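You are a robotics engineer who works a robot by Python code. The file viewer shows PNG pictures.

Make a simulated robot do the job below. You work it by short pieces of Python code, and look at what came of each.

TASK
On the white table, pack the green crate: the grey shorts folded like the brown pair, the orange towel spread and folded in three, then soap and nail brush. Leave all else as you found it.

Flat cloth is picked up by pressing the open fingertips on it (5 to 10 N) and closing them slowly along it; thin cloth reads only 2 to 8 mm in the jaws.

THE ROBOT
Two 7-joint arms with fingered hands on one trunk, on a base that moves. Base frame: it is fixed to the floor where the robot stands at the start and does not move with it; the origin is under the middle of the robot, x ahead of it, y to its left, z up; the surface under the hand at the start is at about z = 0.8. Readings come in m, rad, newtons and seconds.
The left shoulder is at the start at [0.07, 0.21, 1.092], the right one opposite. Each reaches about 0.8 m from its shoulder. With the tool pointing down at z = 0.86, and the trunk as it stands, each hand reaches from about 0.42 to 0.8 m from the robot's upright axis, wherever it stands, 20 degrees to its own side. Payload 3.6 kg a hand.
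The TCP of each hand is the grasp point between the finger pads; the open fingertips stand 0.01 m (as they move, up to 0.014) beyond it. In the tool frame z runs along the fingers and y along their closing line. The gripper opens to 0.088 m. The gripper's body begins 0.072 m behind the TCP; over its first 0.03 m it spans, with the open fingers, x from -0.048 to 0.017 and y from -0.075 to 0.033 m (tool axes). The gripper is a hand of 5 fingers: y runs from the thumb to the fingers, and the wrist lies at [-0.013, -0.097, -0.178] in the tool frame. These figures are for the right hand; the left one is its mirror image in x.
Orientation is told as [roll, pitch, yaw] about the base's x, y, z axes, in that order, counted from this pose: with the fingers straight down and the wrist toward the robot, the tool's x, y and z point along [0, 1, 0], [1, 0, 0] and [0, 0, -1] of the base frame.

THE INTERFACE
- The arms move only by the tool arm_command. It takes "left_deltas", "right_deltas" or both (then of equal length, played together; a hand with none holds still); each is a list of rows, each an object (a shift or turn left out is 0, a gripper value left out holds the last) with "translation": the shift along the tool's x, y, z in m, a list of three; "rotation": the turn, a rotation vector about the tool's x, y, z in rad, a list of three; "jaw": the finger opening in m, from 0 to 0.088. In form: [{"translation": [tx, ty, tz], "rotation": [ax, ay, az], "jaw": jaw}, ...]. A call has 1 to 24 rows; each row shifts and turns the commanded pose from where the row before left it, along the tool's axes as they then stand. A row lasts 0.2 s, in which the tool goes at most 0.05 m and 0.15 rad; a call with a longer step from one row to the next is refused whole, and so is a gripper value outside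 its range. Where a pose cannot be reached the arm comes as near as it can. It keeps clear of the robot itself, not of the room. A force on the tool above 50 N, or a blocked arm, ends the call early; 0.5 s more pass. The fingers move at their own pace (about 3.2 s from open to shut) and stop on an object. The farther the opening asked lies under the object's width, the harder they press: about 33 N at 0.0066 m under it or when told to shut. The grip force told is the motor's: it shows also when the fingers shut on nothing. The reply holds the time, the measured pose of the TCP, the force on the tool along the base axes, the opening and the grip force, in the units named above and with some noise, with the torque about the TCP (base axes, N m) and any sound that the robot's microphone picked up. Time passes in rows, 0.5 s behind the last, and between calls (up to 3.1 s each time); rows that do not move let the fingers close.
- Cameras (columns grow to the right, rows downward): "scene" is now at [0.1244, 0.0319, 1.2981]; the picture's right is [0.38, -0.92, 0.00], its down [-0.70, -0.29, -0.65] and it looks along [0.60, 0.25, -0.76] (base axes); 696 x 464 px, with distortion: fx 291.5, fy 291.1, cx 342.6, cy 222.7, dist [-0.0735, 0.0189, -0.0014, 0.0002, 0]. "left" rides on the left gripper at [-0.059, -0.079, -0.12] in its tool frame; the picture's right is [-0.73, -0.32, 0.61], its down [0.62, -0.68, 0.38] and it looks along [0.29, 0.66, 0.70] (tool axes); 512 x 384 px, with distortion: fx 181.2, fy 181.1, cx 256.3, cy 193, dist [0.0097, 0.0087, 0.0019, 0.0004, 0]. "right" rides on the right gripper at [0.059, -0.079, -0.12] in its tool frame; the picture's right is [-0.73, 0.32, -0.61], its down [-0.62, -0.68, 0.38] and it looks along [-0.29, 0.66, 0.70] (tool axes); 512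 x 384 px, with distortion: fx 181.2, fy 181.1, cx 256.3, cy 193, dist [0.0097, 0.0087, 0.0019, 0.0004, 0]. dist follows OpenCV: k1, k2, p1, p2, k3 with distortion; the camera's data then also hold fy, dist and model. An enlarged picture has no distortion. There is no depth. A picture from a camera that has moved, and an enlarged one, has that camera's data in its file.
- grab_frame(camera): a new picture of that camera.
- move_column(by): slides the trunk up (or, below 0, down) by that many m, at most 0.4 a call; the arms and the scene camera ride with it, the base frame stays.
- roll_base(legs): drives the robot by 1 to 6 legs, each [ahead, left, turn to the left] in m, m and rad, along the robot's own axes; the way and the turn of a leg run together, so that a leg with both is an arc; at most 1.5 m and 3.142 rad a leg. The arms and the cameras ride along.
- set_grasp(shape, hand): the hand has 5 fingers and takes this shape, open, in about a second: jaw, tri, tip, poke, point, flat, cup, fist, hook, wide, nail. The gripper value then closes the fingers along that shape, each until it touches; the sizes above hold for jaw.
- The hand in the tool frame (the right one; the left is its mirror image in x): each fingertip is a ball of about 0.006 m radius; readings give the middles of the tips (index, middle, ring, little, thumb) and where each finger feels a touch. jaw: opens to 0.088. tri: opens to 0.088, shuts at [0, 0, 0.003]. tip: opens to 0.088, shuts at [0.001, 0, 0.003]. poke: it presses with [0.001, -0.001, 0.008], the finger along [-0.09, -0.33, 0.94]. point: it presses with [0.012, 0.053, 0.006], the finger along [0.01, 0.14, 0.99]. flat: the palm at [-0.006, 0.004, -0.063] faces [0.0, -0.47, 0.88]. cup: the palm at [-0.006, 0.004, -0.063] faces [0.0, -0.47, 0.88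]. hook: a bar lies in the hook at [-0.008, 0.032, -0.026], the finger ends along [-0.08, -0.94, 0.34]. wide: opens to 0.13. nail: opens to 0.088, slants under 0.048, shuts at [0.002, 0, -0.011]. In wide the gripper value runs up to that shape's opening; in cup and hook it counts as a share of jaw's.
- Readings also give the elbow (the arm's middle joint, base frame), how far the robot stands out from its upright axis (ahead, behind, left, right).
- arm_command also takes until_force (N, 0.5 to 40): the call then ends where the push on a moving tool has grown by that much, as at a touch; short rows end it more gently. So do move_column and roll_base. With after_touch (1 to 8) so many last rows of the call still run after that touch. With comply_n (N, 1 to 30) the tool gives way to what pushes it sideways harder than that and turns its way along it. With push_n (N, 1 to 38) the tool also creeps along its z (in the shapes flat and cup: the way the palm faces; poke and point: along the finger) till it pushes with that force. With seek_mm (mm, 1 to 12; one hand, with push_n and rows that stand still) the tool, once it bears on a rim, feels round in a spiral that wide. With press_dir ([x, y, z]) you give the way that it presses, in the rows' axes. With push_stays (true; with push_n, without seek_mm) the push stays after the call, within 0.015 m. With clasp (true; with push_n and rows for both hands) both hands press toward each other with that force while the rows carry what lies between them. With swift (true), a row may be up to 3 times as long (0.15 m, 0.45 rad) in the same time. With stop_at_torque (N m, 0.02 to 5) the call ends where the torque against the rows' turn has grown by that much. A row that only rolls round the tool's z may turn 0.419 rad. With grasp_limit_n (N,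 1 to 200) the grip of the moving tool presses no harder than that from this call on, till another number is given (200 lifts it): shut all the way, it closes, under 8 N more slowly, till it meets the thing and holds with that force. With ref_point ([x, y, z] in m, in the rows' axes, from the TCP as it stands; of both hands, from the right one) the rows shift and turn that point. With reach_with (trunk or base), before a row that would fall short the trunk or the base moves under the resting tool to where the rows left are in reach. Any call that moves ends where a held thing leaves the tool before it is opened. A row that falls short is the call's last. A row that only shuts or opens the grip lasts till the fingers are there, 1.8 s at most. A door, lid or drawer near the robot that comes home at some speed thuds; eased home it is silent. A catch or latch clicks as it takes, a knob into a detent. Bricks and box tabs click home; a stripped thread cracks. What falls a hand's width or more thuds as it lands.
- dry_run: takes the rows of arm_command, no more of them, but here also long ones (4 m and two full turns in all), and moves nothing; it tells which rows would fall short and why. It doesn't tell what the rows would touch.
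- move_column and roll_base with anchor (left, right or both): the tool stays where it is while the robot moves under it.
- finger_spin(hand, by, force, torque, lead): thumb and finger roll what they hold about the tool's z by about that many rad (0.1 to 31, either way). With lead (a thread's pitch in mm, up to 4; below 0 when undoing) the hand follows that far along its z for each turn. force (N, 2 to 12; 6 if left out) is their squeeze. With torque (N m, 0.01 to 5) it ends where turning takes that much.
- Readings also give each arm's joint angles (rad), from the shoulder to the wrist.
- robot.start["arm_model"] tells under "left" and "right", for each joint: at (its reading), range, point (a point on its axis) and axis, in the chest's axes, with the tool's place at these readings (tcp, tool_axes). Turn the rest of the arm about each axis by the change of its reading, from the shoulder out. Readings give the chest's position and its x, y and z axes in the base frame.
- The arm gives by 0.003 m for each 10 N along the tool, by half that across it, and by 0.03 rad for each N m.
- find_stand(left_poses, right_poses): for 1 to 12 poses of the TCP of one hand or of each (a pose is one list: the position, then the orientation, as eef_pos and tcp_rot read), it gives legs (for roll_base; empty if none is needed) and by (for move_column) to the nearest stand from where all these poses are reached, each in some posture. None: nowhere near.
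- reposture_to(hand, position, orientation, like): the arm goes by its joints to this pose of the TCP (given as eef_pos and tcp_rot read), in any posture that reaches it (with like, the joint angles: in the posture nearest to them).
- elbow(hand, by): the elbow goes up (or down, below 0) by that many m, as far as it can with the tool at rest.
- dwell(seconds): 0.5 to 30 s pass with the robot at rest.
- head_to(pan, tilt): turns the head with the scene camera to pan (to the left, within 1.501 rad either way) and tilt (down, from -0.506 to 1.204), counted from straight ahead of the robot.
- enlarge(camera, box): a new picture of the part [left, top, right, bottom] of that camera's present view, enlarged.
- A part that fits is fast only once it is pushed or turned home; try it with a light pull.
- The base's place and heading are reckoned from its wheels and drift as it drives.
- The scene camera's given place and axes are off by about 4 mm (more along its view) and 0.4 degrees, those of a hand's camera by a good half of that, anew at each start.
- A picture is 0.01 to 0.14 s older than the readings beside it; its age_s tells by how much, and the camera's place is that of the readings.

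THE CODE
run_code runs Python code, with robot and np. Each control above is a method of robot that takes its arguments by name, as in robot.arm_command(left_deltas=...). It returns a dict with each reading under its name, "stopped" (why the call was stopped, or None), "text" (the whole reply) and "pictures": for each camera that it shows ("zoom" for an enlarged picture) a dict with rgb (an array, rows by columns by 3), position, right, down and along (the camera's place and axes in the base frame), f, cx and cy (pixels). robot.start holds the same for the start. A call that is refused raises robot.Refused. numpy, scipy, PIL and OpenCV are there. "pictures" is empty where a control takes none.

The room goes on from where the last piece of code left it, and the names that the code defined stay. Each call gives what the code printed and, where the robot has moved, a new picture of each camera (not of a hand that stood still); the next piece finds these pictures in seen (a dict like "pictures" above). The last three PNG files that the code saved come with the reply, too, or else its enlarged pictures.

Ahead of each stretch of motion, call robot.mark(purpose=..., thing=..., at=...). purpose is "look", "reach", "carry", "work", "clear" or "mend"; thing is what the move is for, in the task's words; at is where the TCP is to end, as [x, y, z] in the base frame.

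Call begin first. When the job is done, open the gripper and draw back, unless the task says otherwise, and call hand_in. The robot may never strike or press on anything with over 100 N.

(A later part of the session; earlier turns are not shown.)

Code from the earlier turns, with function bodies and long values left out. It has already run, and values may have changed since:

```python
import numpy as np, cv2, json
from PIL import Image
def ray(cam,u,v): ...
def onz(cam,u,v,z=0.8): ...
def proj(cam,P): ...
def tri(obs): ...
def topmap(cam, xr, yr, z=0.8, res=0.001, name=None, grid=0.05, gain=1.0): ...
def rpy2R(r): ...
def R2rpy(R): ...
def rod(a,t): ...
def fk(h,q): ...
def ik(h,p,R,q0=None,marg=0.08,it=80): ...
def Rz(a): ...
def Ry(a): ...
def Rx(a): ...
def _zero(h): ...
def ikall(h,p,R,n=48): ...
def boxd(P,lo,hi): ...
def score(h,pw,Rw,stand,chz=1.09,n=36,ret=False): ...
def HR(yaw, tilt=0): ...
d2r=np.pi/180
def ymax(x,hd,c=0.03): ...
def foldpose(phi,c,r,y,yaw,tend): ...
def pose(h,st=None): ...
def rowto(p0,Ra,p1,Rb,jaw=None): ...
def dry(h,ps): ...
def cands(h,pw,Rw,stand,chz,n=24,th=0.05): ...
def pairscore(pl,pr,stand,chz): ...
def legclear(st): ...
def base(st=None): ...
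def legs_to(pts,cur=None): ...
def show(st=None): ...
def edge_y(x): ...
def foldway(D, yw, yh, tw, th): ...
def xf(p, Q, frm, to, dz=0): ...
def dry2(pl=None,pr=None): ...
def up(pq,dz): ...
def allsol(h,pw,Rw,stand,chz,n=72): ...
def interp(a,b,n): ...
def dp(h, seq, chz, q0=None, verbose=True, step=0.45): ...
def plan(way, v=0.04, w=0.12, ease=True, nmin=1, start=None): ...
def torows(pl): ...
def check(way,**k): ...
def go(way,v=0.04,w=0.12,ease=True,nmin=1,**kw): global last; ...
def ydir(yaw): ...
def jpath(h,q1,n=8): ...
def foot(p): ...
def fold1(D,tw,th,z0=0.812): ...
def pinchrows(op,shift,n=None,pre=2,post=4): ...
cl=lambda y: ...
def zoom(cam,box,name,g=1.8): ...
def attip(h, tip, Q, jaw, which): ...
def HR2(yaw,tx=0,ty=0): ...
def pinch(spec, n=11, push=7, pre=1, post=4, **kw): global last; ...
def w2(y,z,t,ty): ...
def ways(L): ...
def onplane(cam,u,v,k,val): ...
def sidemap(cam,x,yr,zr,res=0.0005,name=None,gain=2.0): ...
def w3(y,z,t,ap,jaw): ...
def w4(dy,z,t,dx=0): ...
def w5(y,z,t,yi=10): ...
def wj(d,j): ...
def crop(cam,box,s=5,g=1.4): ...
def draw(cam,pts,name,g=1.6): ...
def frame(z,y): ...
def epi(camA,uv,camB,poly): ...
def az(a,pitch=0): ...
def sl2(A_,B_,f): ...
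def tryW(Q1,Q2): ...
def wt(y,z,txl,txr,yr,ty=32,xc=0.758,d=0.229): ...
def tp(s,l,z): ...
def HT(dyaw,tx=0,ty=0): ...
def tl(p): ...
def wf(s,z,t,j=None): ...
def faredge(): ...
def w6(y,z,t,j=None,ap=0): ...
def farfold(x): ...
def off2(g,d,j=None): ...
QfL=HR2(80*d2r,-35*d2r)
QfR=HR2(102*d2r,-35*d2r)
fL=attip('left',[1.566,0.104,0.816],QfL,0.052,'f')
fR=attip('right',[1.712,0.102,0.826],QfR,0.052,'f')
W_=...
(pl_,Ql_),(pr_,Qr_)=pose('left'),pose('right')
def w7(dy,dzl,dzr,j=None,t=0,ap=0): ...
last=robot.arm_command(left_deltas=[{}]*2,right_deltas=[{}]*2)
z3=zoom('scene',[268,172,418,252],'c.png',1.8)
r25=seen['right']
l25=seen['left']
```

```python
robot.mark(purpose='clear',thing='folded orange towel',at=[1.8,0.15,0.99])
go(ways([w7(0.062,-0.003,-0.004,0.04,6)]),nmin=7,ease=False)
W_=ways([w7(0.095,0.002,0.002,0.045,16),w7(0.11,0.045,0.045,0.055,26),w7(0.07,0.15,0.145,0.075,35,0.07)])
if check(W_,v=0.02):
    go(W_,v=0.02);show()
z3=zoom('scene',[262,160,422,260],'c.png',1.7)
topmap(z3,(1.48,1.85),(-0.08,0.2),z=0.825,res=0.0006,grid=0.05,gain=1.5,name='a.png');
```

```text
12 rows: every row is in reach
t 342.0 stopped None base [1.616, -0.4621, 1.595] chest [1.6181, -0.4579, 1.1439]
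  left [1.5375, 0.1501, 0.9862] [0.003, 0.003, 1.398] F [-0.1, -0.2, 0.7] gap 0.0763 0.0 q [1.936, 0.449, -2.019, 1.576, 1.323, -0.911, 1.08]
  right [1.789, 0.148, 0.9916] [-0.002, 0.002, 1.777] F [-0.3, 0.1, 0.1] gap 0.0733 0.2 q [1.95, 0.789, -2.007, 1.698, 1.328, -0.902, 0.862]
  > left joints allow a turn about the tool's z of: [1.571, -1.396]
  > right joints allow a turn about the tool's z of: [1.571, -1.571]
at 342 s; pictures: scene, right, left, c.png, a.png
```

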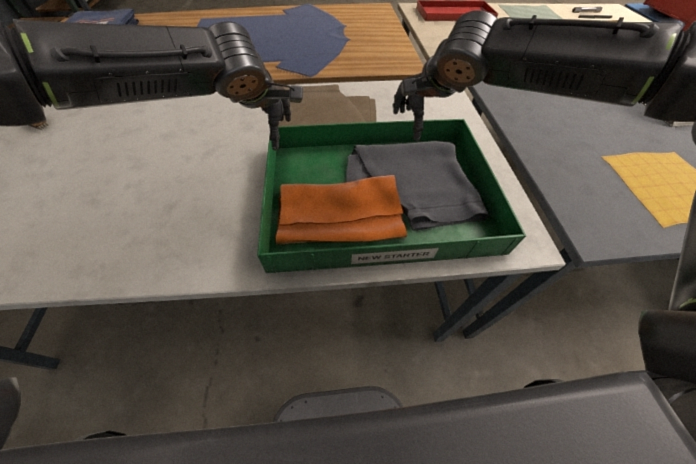

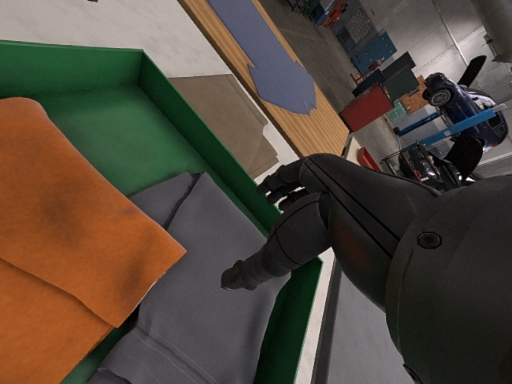

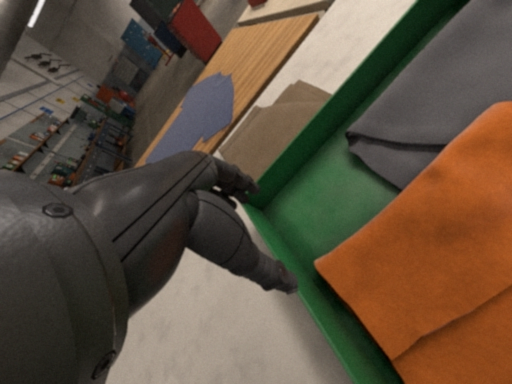

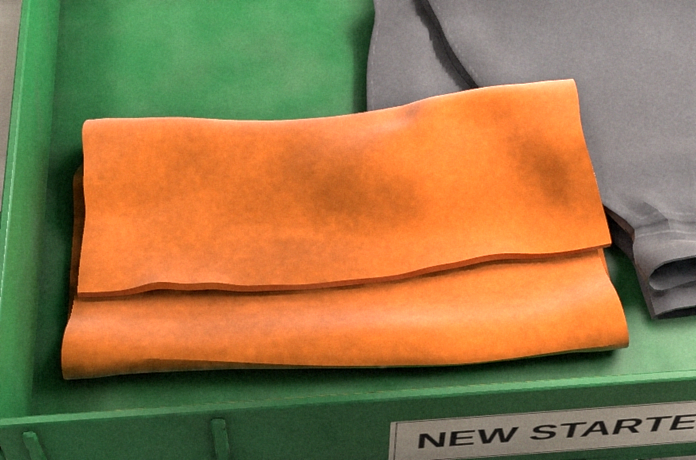

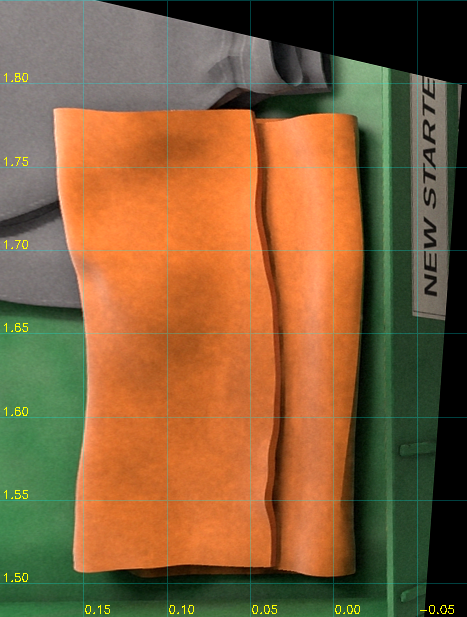

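```python
r26=seen['right'];l26=seen['left']
print('far L',tri([(z3,84,122),(l26,315,262)]));print('far R',tri([(z3,573,80),(r26,187,252)]))
print('edge L',tri([(z3,78,296),(l26,392,359)]));print('edge R',tri([(z3,611,245),(r26,117,328)]))
zr=zoom('right',[50,235,200,384],'a.png',1.8);zl=zoom('left',[300,245,430,384],'b.png',1.8)
z4=zoom('scene',[268,176,318,250],'c.png',2.2)
```

```text
far L (array([1.51195919, 0.15411181, 0.82383831]), [0.0044, 0.0044])
far R (array([1.78210846, 0.14832411, 0.84351831]), [0.0032, 0.0032])
edge L (array([1.51266355, 0.03672339, 0.82273722]), [0.0023, 0.0023])
edge R (array([1.78751758, 0.05028496, 0.82207518]), [0.0026, 0.0026])
at 342 s; pictures: a.png, b.png, c.png
```

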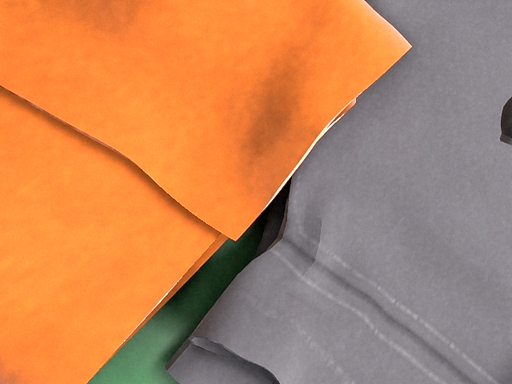

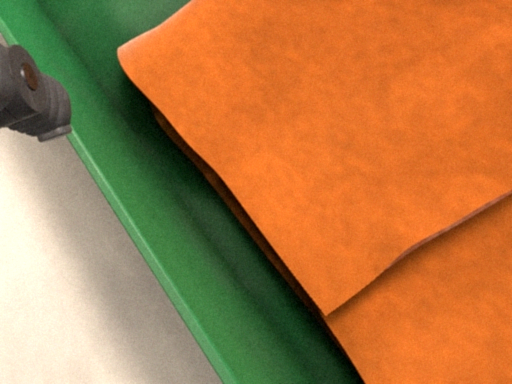

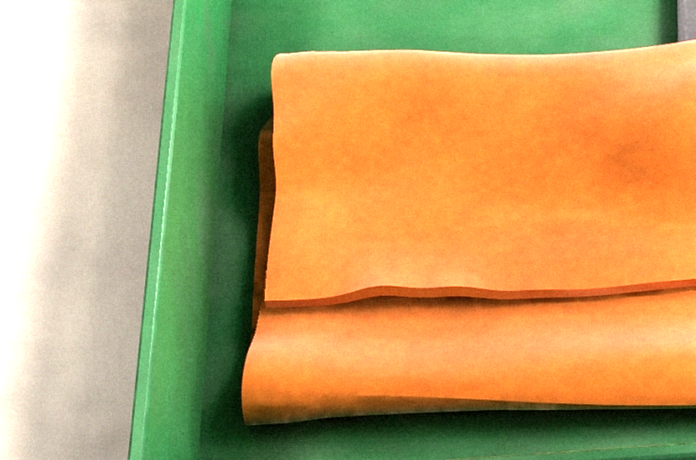

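```python
QsL=HR2(82*d2r,-22*d2r);QsR=HR2(100*d2r,-22*d2r)
aL=attip('left',[1.578,0.078,0.8215],QsL,0.05,'f');aR=attip('right',[1.715,0.08,0.8215],QsR,0.05,'f')
W_={'left':[off2(aL,[0,0.012,0.05]),aL,off2(aL,[0,-0.03,0.001]),off2(aL,[0,-0.03,0.04]),off2(aL,[-0.03,0.05,0.14])],
    'right':[off2(aR,[0.01,0.012,0.05]),aR,off2(aR,[0,-0.036,0.001]),off2(aR,[0,-0.036,0.04]),off2(aR,[0.06,0.05,0.14])]}
if check(W_,v=0.025):
    robot.mark(purpose='work',thing='even out the top flap of the orange towel',at=W_['right'][2][0].tolist())
    go({h:W_[h][:2] for h in W_},v=0.025);show()
    go({h:W_[h][2:3] for h in W_},v=0.006);show()
    z3=zoom('scene',[262,160,422,260],'c.png',1.7)
```

```text
18 rows: every row is in reach
t 344.5 stopped None base [1.6161, -0.4621, 1.595] chest [1.6181, -0.4591, 1.1431]
  left [1.5736, 0.0491, 0.8371] [-0.056, 0.379, 1.415] F [1.5, -1.8, 2.6] gap 0.0484 0.0 q [1.709, 0.339, -2.096, 1.599, 1.447, -0.925, 1.176]
  right [1.7199, 0.0532, 0.8375] [0.072, 0.37, 1.757] F [-0.3, 0.9, 6.7] gap 0.0499 0.0 q [1.712, 0.595, -2.101, 1.716, 1.395, -0.906, 1.079]
  > left joints allow a turn about the tool's z of: [1.571, -1.222]
  > right joints allow a turn about the tool's z of: [1.396, -1.571]
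t 346.8 stopped None base [1.616, -0.4621, 1.595] chest [1.6181, -0.4586, 1.143]
  left [1.5741, 0.0215, 0.8365] [-0.056, 0.377, 1.424] F [1.9, -0.3, 3.1] gap 0.049 0.1 q [1.726, 0.368, -2.107, 1.728, 1.37, -0.937, 1.306]
  right [1.7199, 0.017, 0.8361] [0.068, 0.384, 1.759] F [-0.9, 0.6, 3.1] gap 0.0502 0.0 q [1.726, 0.641, -2.114, 1.864, 1.314, -0.935, 1.196]
  > left joints allow a turn about the tool's z of: [1.745, -1.396]
  > right joints allow a turn about the tool's z of: [1.571, -1.745]
at 347 s; pictures: scene, right, left, c.png
```

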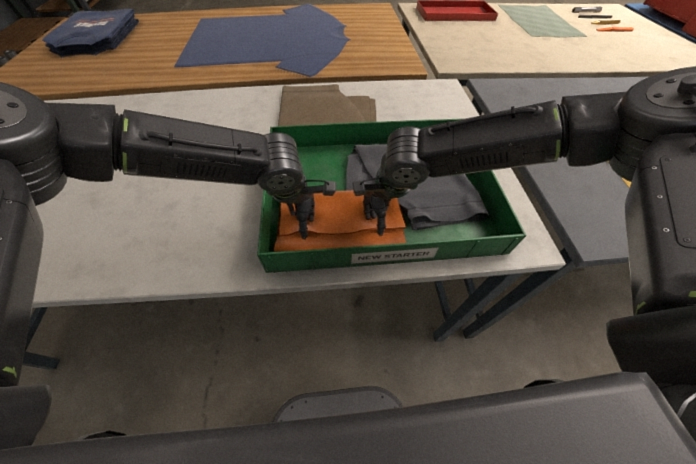

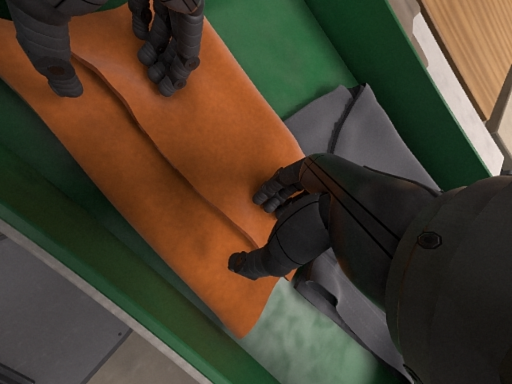

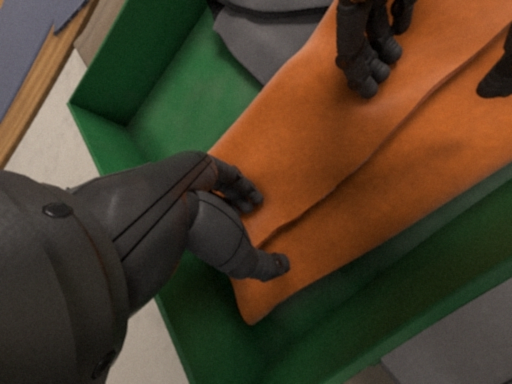

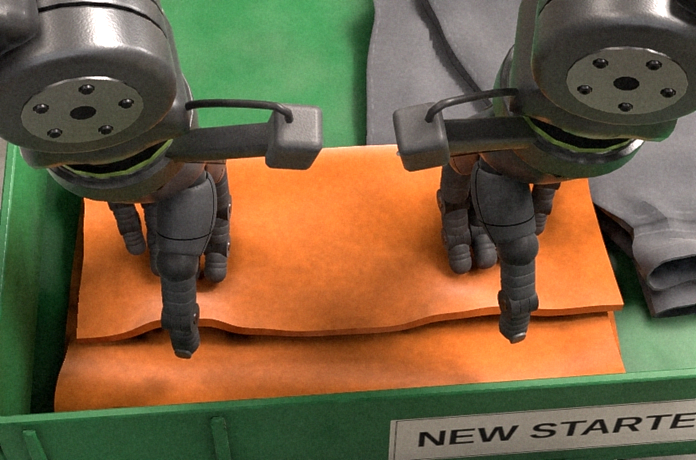

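```python
robot.mark(purpose='clear',thing='folded orange towel',at=W_['right'][-1][0].tolist())
Wc_={'left':[off2(aL,[0,-0.03,0.04]),(np.array([1.55,0.08,0.985]),HR2(82*d2r,0),0.05)],'right':[off2(aR,[0,-0.036,0.04]),(np.array([1.78,0.08,0.985]),HR2(100*d2r,0),0.05)]}
go(Wc_,v=0.03);show()
z3=zoom('scene',[262,160,422,260],'c.png',1.7)
a=topmap(z3,(1.48,1.85),(-0.08,0.2),z=0.825,res=0.0007,grid=0.05,gain=1.5)
b=topmap(seen['right'],(1.48,1.85),(-0.08,0.2),z=0.825,res=0.0007,grid=0.05,gain=1.5);c=topmap(seen['left'],(1.48,1.85),(-0.08,0.2),z=0.825,res=0.0007,grid=0.05,gain=1.5)
Image.fromarray(np.hstack([a,b,c])).save('a.png')
```

```text
t 348.8 stopped None base [1.616, -0.4621, 1.595] chest [1.6182, -0.4585, 1.144]
  left [1.55, 0.081, 0.9842] [-0.002, 0.007, 1.435] F [-0.3, -0.8, 0.6] gap 0.0488 0.1 q [2.004, 0.503, -2.033, 1.878, 1.204, -1.009, 1.372]
  right [1.7803, 0.0798, 0.9844] [0.002, -0.002, 1.747] F [-0.3, -0.5, 0.0] gap 0.0499 0.1 q [2.019, 0.892, -2.056, 2.009, 1.178, -0.979, 1.124]
  > left joints allow a turn about the tool's z of: [1.92, -1.571]
  > right joints allow a turn about the tool's z of: [1.571, -1.92]
at 349 s; pictures: scene, right, left, c.png, a.png
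```

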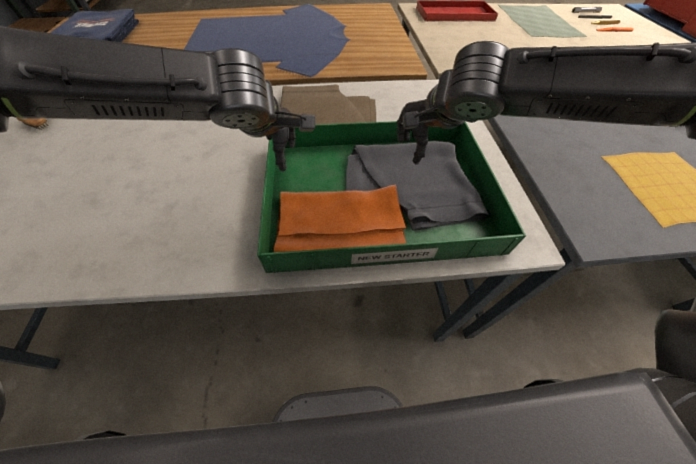

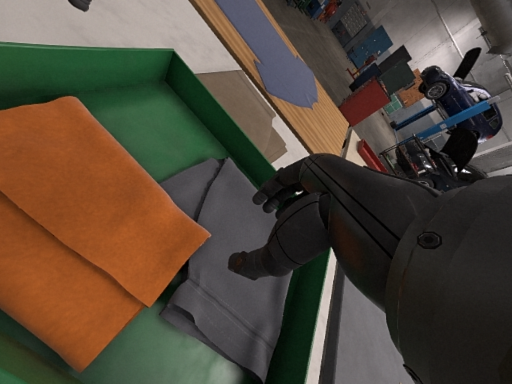

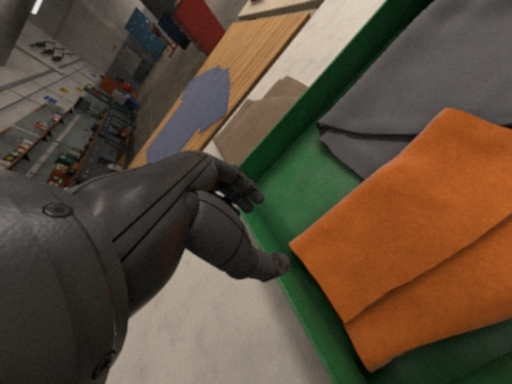

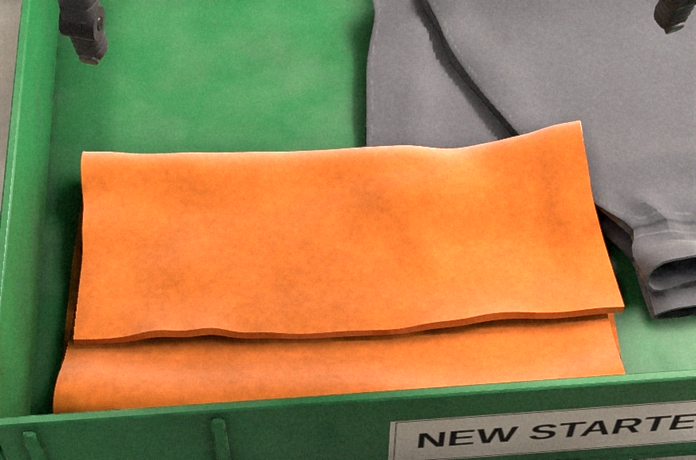

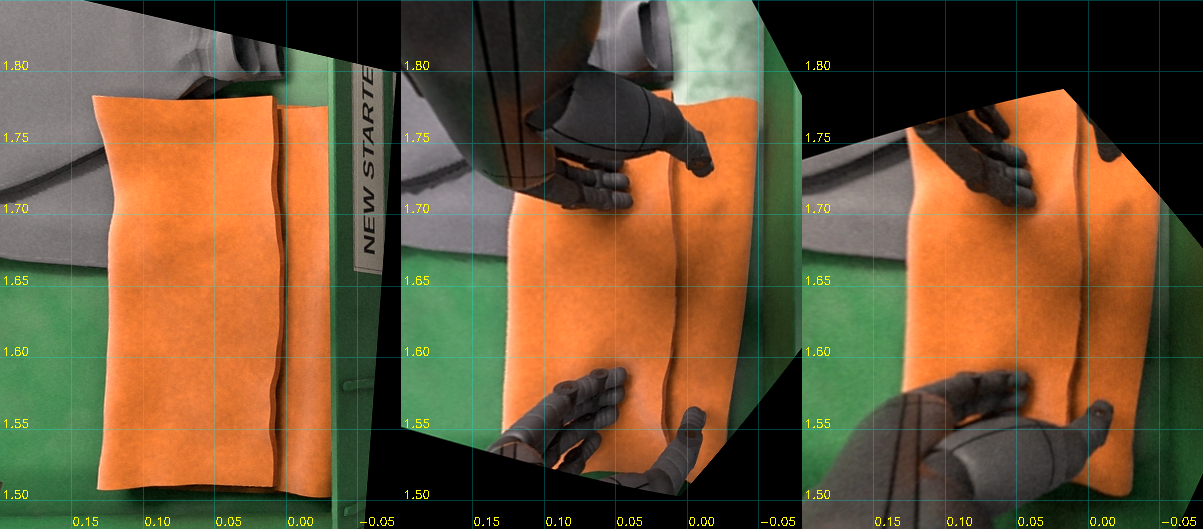

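```python
r27=seen['right'];l27=seen['left']
print('edge L',tri([(z3,75,341),(l27,344,322)]),'edge R',tri([(z3,624,308),(r27,149,307)]))
print('belly L',onz(l27,370,372,0.815).round(3),'belly R',onz(r27,79,371,0.815).round(3))
QeL=HR2(84*d2r,-6*d2r);QeR=HR2(97*d2r,-6*d2r)
tL=np.array([1.575,0.043,0.8212]);tR=np.array([1.73,0.044,0.8205])
eL=attip('left',tL,QeL,0.04,'f');eR=attip('right',tR,QeR,0.04,'f');print(eL[0],eR[0])
W_={'left':[off2(eL,[0,0.01,0.06]),eL],'right':[off2(eR,[0.005,0.01,0.06]),eR]}
if check(W_,v=0.025):
    robot.mark(purpose='mend',thing='top flap of the orange towel',at=eR[0].tolist())
    go(W_,v=0.025);show()
    zr=zoom('right',[160,150,320,310],'a.png',1.7);zl=zoom('left',[200,150,360,310],'b.png',1.9)
```

```text
edge L (array([1.51151852, 0.01033072, 0.82124673]), [0.0016, 0.0016]) edge R (array([1.7865148 , 0.01120732, 0.82085011]), [0.0021, 0.0021])
belly L [ 1.503 -0.034  0.815] belly R [ 1.779 -0.053  0.815]
[1.57228226 0.01759767 0.82688642] [1.7331686  0.01864875 0.82618105]
9 rows: every row is in reach
t 351.2 stopped None base [1.616, -0.4621, 1.595] chest [1.6181, -0.459, 1.1438]
  left [1.5722, 0.0173, 0.8278] [-0.009, 0.098, 1.463] F [1.1, 0.2, 3.7] gap 0.0409 0.1 q [1.71, 0.387, -2.162, 1.937, 0.848, -1.014, 1.751]
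  right [1.7333, 0.0182, 0.8269] [0.014, 0.1, 1.691] F [-0.2, 0.7, 3.3] gap 0.0401 0.1 q [1.682, 0.719, -2.155, 2.065, 0.759, -0.995, 1.607]
  > left joints allow a turn about the tool's z of: [0.698, -1.745]
  > right joints allow a turn about the tool's z of: [1.92, -0.698]
at 351 s; pictures: scene, right, left, a.png, b.png
```

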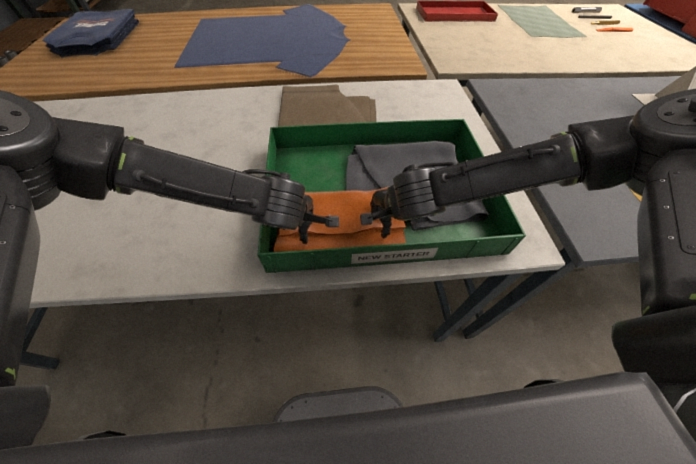

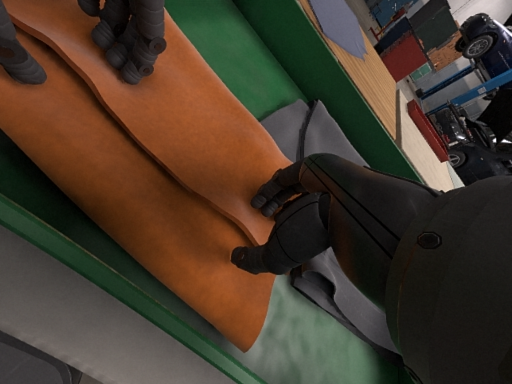

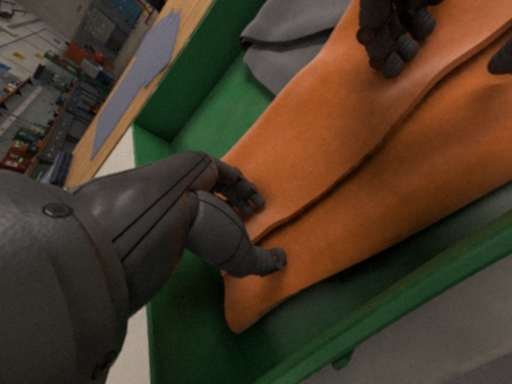

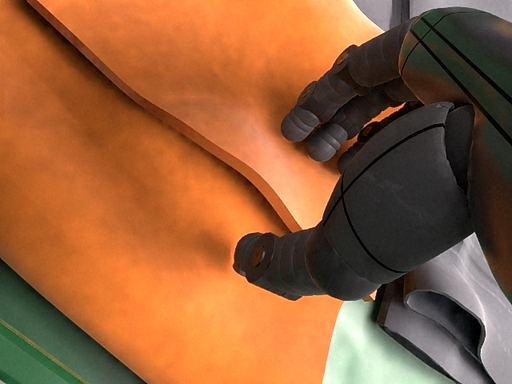

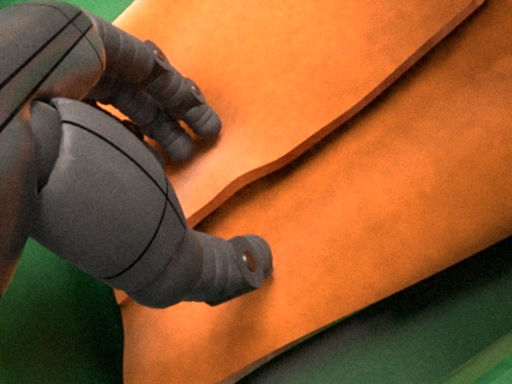

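```python
show()
print(last['text'])
```

```text
t 351.2 stopped None base [1.616, -0.4621, 1.595] chest [1.6181, -0.459, 1.1438]
  left [1.5722, 0.0173, 0.8278] [-0.009, 0.098, 1.463] F [1.1, 0.2, 3.7] gap 0.0409 0.1 q [1.71, 0.387, -2.162, 1.937, 0.848, -1.014, 1.751]
  right [1.7333, 0.0182, 0.8269] [0.014, 0.1, 1.691] F [-0.2, 0.7, 3.3] gap 0.0401 0.1 q [1.682, 0.719, -2.155, 2.065, 0.759, -0.995, 1.607]
  > left joints allow a turn about the tool's z of: [0.698, -1.745]
  > right joints allow a turn about the tool's z of: [1.92, -0.698]
time: 351.2
left_eef_pos: [1.5722, 0.0173, 0.8278]
left_tcp_rot: [-0.009, 0.098, 1.463]
left_wrist_force: [1.1, 0.2, 3.7]
left_ft_torque: [0.11, 0.18, 0.11]
left_finger_gap: 0.0409
left_gripper_force: 0.1
left_shape: jaw
left_fingertips: [[-0.0051, 0.0258, 0.0033], [0.0085, 0.0263, 0.0033], [0.0234, 0.0267, 0.0001], [0.0364, 0.0282, -0.0107], [0.0, -0.026, 0.0023]]
left_joint angles: [1.71, 0.387, -2.162, 1.937, 0.848, -1.014, 1.751]
left_elbow: [1.304, -0.108, 1.169]
right_eef_pos: [1.7333, 0.0182, 0.8269]
right_tcp_rot: [0.014, 0.1, 1.691]
right_wrist_force: [-0.2, 0.7, 3.3]
right_ft_torque: [0.07, -0.04, -0.06]
right_finger_gap: 0.0401
right_gripper_force: 0.1
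right_shape: jaw
right_fingertips: [[0.0053, 0.0264, 0.0032], [-0.0087, 0.0258, 0.0028], [-0.0228, 0.0248, -0.0002], [-0.0361, 0.0283, -0.0104], [0.0004, -0.0269, 0.0025]]
right_joint angles: [1.682, 0.719, -2.155, 2.065, 0.759, -0.995, 1.607]
right_elbow: [2.003, -0.134, 1.156]
left joints allow a turn about the tool's z of: [0.698, -1.745]
right joints allow a turn about the tool's z of: [1.92, -0.698]
trunk travel left (down, up): [-0.68, 0.26]
robot x, y, heading: [1.616, -0.4621, 1.595]
stands out: [0.54, 0.27, 0.37, 0.47]
chest position: [1.6181, -0.459, 1.1438]
chest axes: [[-0.0273, 0.9996, -0.0026], [-0.9996, -0.0273, 0.0004], [0.0003, 0.0026, 1.0]]
head pan, tilt: [-0.098, 0.951]
at 351 s; pictures: none, as the robot has not moved
```

```python
s=robot.grab_frame(camera='scene')['pictures']['scene']
uv=proj(s,np.array([[1.65,0.03,0.82]]));print(uv)
u,v=uv[0]
zoom('scene',[int(u-110),int(v-75),int(u+110),int(v+72)],'a.png',1.3)
for h,n in (('left','b.png'),('right','c.png')):
    c=robot.grab_frame(camera=h)['pictures'][h]
    u,v=proj(c,np.array([pose(h)[0]]))[0];print(h,u,v)
    zoom(h,[int(u-110),int(v-80),int(u+110),int(v+85)],n,1.5)
```

```text
[[343.62562558 224.72558622]]
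left 261.82062194434184 226.7949146882386
right 250.58224339796502 227.42329044710533
at 351 s; pictures: a.png, b.png, c.png
```

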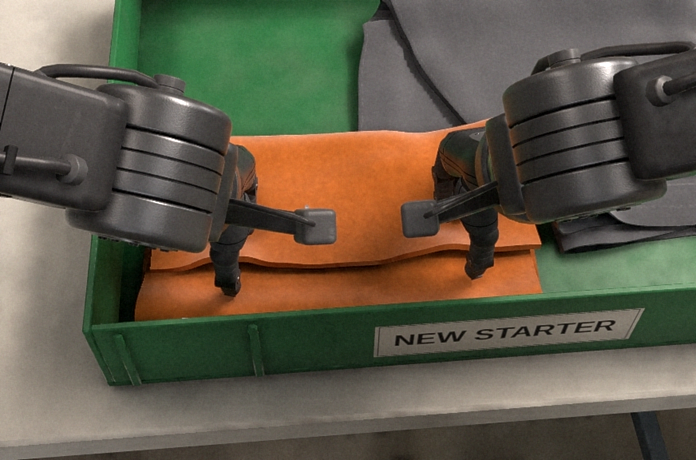

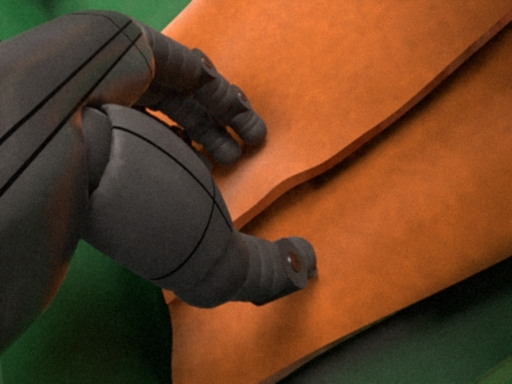

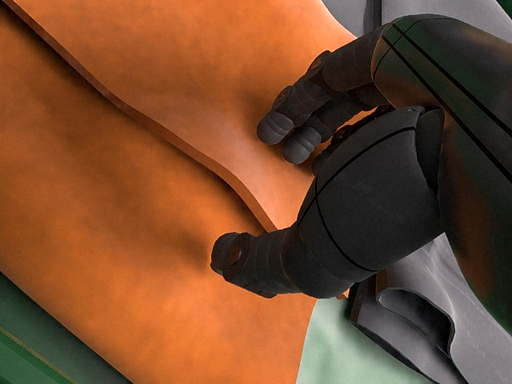

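```python
robot.mark(purpose='work',thing='orange towel',at=[1.575,0.037,0.825])
way={'left':[attip('left',tL,QeL,0.0,'f')],'right':[attip('right',tR,QeR,0.0,'f')]}
print(way['left'][0][0],way['right'][0][0])
go(way,nmin=9)
last=robot.arm_command(left_deltas=[{}]*3,right_deltas=[{}]*3)
show()
for h,n in (('left','b.png'),('right','c.png')):
    c=robot.grab_frame(camera=h)['pictures'][h]
    u,v=proj(c,np.array([pose(h)[0]]))[0]
    zoom(h,[int(u-110),int(v-80),int(u+110),int(v+85)],n,1.5)
```

```text
[1.57437283 0.03737914 0.8248073 ] [1.73073122 0.03839093 0.82410606]
t 355.0 stopped None base [1.616, -0.4621, 1.595] chest [1.6178, -0.4594, 1.1437]
  left [1.574, 0.0368, 0.8255] [-0.01, 0.108, 1.463] F [-0.1, -1.6, 5.1] gap 0.0043 32.7 q [1.7, 0.368, -2.152, 1.847, 0.902, -0.972, 1.676]
  right [1.7304, 0.0387, 0.8245] [0.009, 0.108, 1.689] F [-0.3, 0.3, 4.5] gap 0.0005 33.0 q [1.676, 0.682, -2.143, 1.972, 0.819, -0.958, 1.548]
  > left_mean force: [-0.6, -1.68, 5.33]
  > right_mean force: [0.16, -0.71, 4.14]
  > left joints allow a turn about the tool's z of: [0.698, -1.571]
  > right joints allow a turn about the tool's z of: [1.745, -0.698]
at 355 s; pictures: scene, right, left, b.png, c.png
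```

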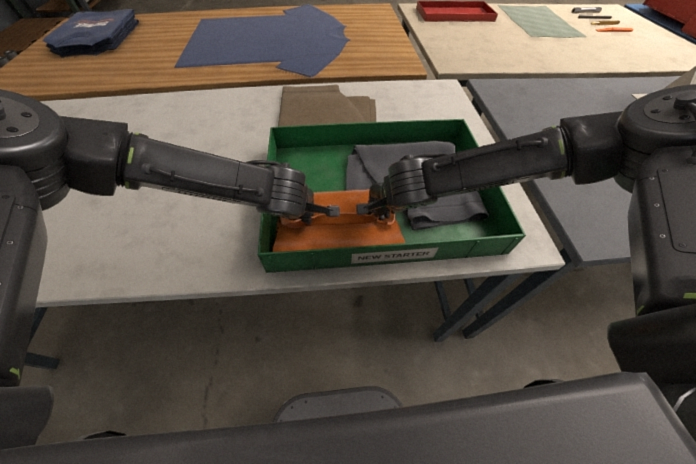

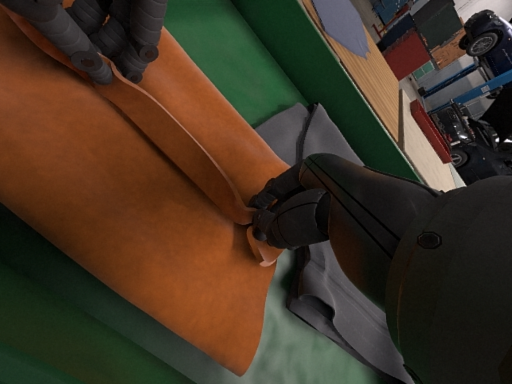

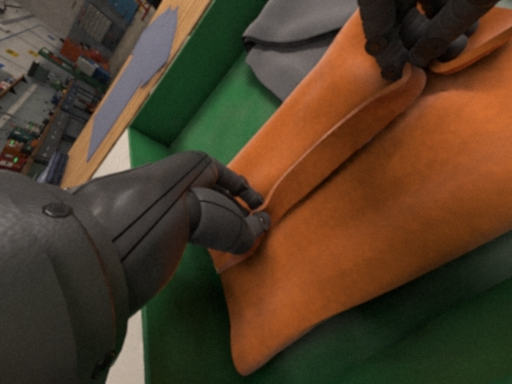

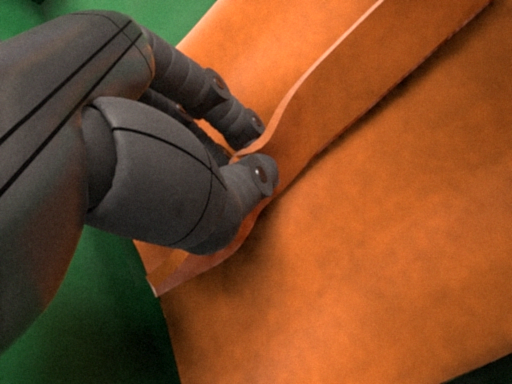

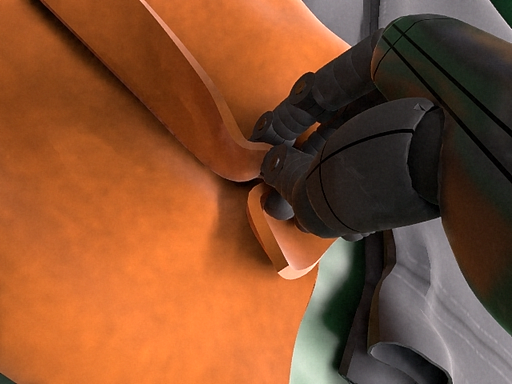

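```python
robot.mark(purpose='work',thing='orange towel',at=[1.574,0.015,0.833])
pL0=pose('left')[0];pR0=pose('right')[0]
way={'left':[(pL0+[0,-0.006,0.012],QeL,0.0),(pL0+[0,-0.022,0.012],QeL,0.0)],
     'right':[(pR0+[0.001,-0.009,0.013],QeR,0.0),(pR0+[0.001,-0.032,0.013],QeR,0.0)]}
go(way,v=0.01,nmin=6)
show()
s=robot.grab_frame(camera='scene')['pictures']['scene']
zoom('scene',[233,150,453,297],'a.png',1.3)
for h,n in (('left','b.png'),('right','c.png')):
    c=robot.grab_frame(camera=h)['pictures'][h]
    u,v=proj(c,np.array([pose(h)[0]]))[0]
    zoom(h,[int(u-150),int(v-110),int(u+150),int(v+115)],n,1.5)
```

```text
t 357.0 stopped None base [1.616, -0.4621, 1.595] chest [1.6182, -0.4587, 1.1448]
  left [1.5739, 0.0154, 0.8355] [-0.009, 0.101, 1.47] F [1.1, -0.9, 0.1] gap 0.0018 33.2 q [1.726, 0.386, -2.154, 1.951, 0.869, -1.028, 1.752]
  right [1.7314, 0.0072, 0.8364] [0.018, 0.099, 1.7] F [-1.0, 0.2, 0.2] gap 0.0 32.9 q [1.686, 0.742, -2.135, 2.117, 0.761, -1.028, 1.604]
  > left joints allow a turn about the tool's z of: [0.698, -1.745]
  > right joints allow a turn about the tool's z of: [1.92, -0.698]
at 357 s; pictures: scene, right, left, a.png, b.png, c.png
```

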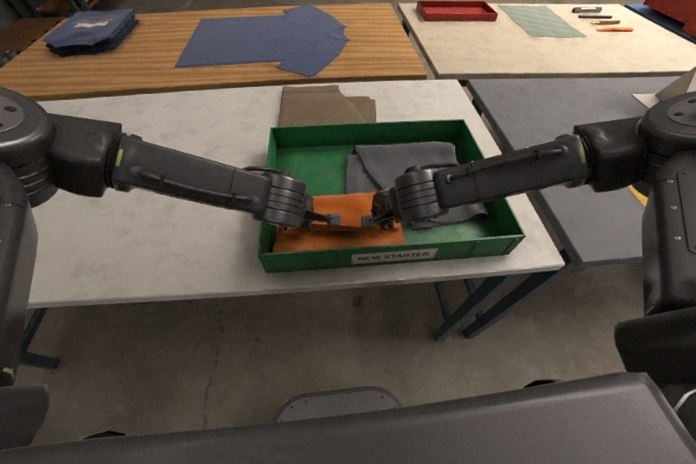

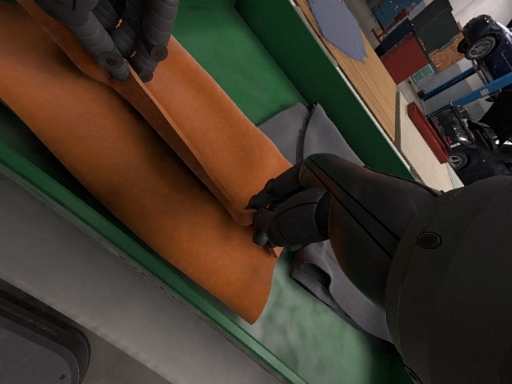

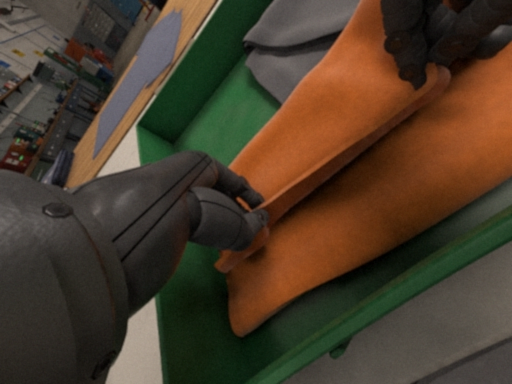

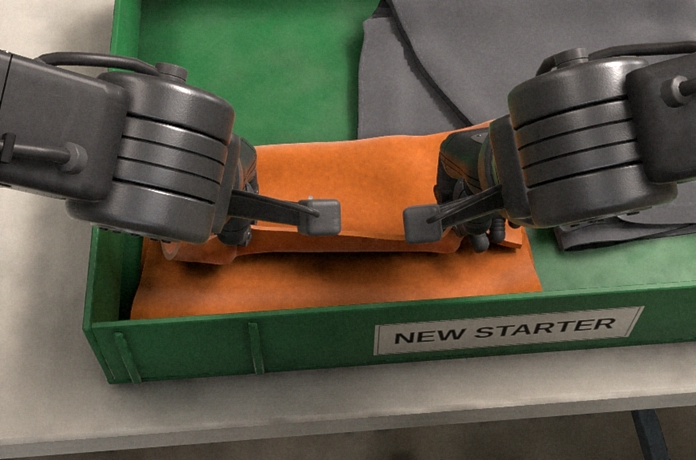

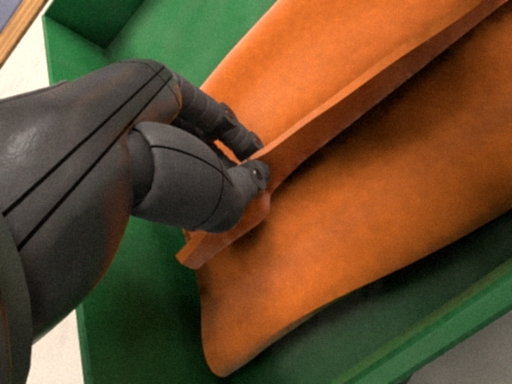

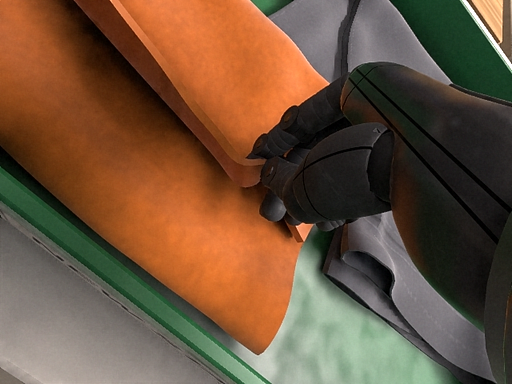

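```python
z=zoom('scene',[233,150,453,297],None)
for nm,(u,v,zz) in dict(farL=(262,145,0.818),farM=(390,135,0.82),farR=(480,124,0.825),nearL=(133,316,0.81),nearR=(541,291,0.81),edgeL=(163,255,0.838),edgeM=(370,238,0.845),edgeR=(520,245,0.832)).items():
    print(nm,onz(z,u,v,zz).round(3))
cl=robot.grab_frame(camera='left')['pictures']['left'];cr=robot.grab_frame(camera='right')['pictures']['right']
print(onz(cl,239,336,0.808).round(3),onz(cr,252,323,0.808).round(3))
a=topmap(z,(1.45,1.85),(-0.09,0.2),z=0.818,res=0.0005,name='a.png',gain=1.2)
```

```text
farL [1.589 0.12  0.818]
farM [1.688 0.121 0.82 ]
farR [1.758 0.123 0.825]
nearL [ 1.498 -0.02   0.81 ]
nearR [ 1.78 -0.02  0.81]
edgeL [1.522 0.009 0.838]
edgeM [1.662 0.009 0.845]
edgeR [1.766 0.004 0.832]
[ 1.49  -0.034  0.808] [ 1.79  -0.043  0.808]
at 357 s; pictures: a.png
```

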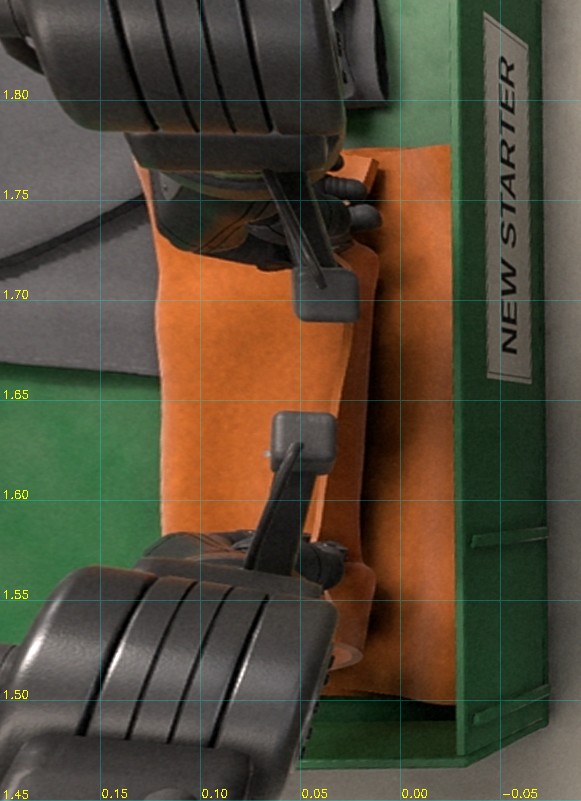

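```python
robot.mark(purpose='work',thing='orange towel',at=[1.574,0.0,0.832])
gL=(np.array([1.574,0.001,0.833]),QeL,0.0);gR=(np.array([1.732,-0.004,0.833]),QeR,0.0)
go({'left':[gL],'right':[gR]},v=0.01,nmin=3)
print(last['left_wrist_force'],last['right_wrist_force'],last['left_finger_gap'],last['right_finger_gap'])
s=robot.grab_frame(camera='scene')['pictures']['scene']
zoom('scene',[233,150,453,297],'a.png',1.3)
robot.mark(purpose='clear',thing='orange towel',at=[1.54,-0.03,0.93])
way={'left':[off2(gL,[0,-0.008,0.001],0.022),off2(gL,[0,-0.012,0.03],0.026)],
     'right':[off2(gR,[0,-0.006,0.001],0.022),off2(gR,[0,-0.008,0.03],0.026)]}
go({h:w[:1] for h,w in way.items()},nmin=5)
go({'left':[way['left'][1],off2(gL,[-0.005,-0.012,0.09],0.04)],'right':[way['right'][1],off2(gR,[0.005,-0.008,0.09],0.04)]},v=0.025)
show()
s=robot.grab_frame(camera='scene')['pictures']['scene']
zoom('scene',[233,150,453,297],'b.png',1.3)
```

```text
[1.2, -0.9, 1.3] [-0.5, 0.1, 0.7] 0.0018 0.0
t 361.8 stopped None base [1.616, -0.4621, 1.595] chest [1.6182, -0.4587, 1.1444]
  left [1.569, -0.0113, 0.9226] [-0.009, 0.103, 1.463] F [0.3, -1.4, 0.8] gap 0.0389 0.1 q [1.93, 0.469, -2.066, 2.136, 1.075, -1.117, 1.7]
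  right [1.7369, -0.0131, 0.9231] [0.014, 0.103, 1.691] F [-0.5, -0.5, 0.1] gap 0.0423 0.1 q [1.911, 0.826, -2.077, 2.279, 1.007, -1.133, 1.529]
  > left joints allow a turn about the tool's z of: [0.873, -1.745]
  > right joints allow a turn about the tool's z of: [1.92, -2.618]
at 362 s; pictures: scene, right, left, a.png, b.png
```

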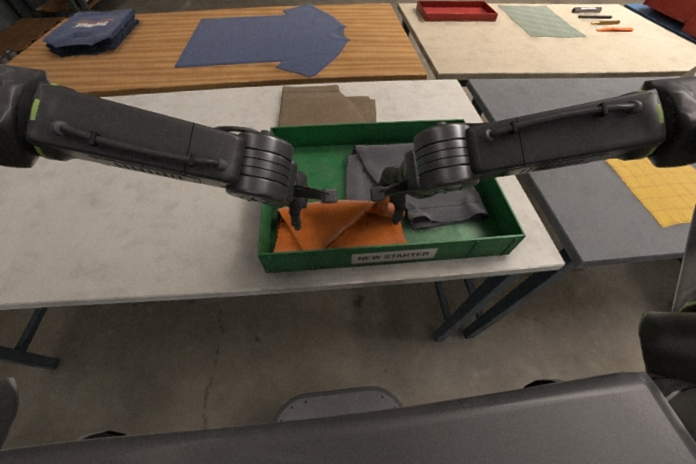

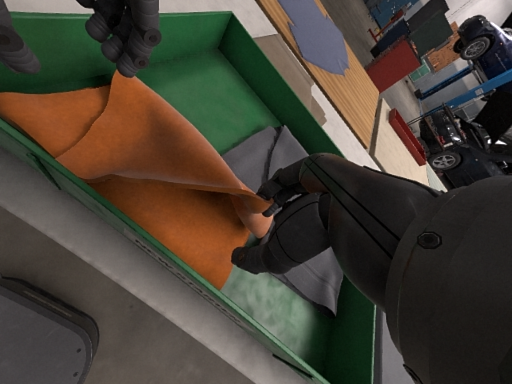

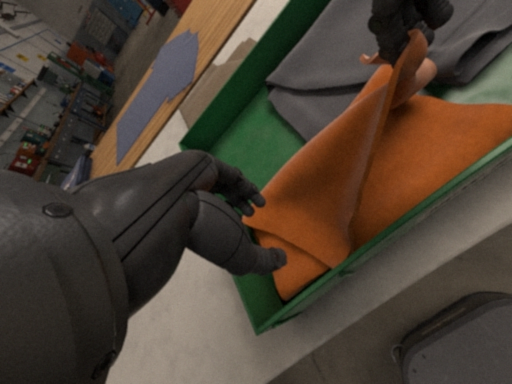

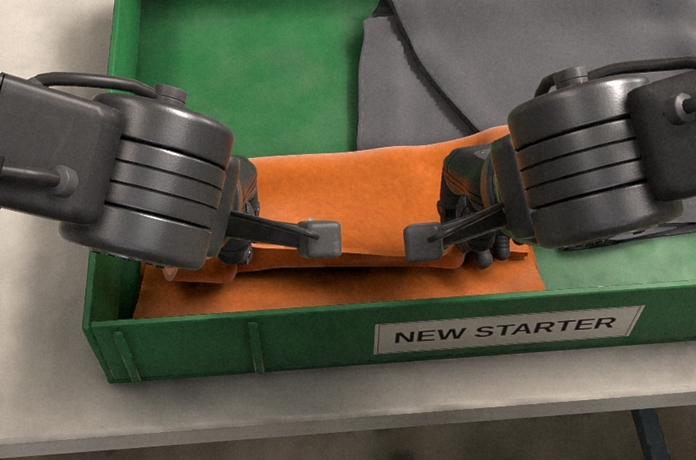

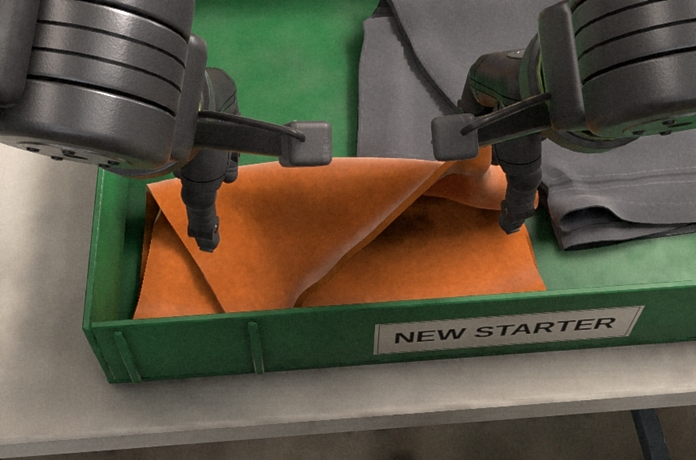

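```python
print(last['right_fingertips']);print([l for l in last['text'].split('\n') if 'touch' in l])
cr=robot.grab_frame(camera='right')['pictures']['right']
cl=robot.grab_frame(camera='left')['pictures']['left']
zr=zoom('right',[190,140,350,260],'a.png',2.0)
zl=zoom('left',[330,0,490,120],'b.png',1.8)
zl2=zoom('left',[220,0,512,320],'c.png',1.5)
```

```text
[[0.0048, 0.0292, 0.0039], [-0.01, 0.0273, 0.0032], [-0.0227, 0.0263, 0.0013], [-0.0362, 0.0277, -0.0098], [0.0005, -0.0261, 0.003]]
[]
at 362 s; pictures: a.png, b.png, c.png
```

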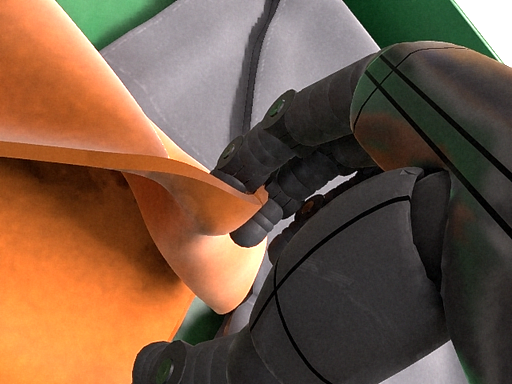

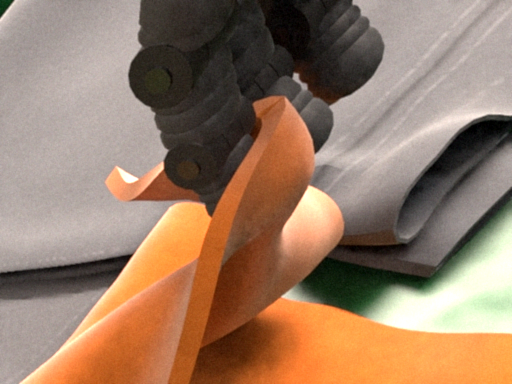

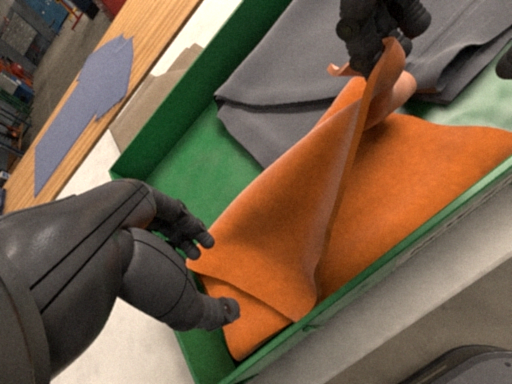

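```python
zs=zoom('scene',[233,150,453,297],None)
print('far-left',tri([(zs,148,185),(zl2,188,264),(cr,117,71)]))
print('flap L corner',tri([(zl2,298,320),(cr,55,157)]))
print('near-left', onz(zl2,238,358,0.808), 'near-right',onz(cr,222,290,0.808))
print('wedge',tri([(zl,275,100),(zr,263,190)]))
print('corner R',onz(zl,113,170,0.91))
z1=zoom('right',[0,50,280,300],'a.png',1.6)
z2=zoom('left',[240,170,400,320],'b.png',1.6)
a=topmap(cr,(1.45,1.85),(-0.09,0.2),z=0.818,res=0.0005,name='c.png',gain=1.5)
```

```text
far-left (array([1.50794357, 0.07507032, 0.82609417]), [0.004, 0.003, 0.0029])
flap L corner (array([ 1.58322659, -0.05442827,  0.84949323]), [0.0034, 0.0034])
near-left [ 1.4991638  -0.04601616  0.808     ] near-right [ 1.7940452  -0.04355383  0.808     ]
wedge (array([1.73162791, 0.00735951, 0.94141999]), [0.0021, 0.0021])
corner R [1.73610895 0.05447915 0.91      ]
at 362 s; pictures: a.png, b.png, c.png
```

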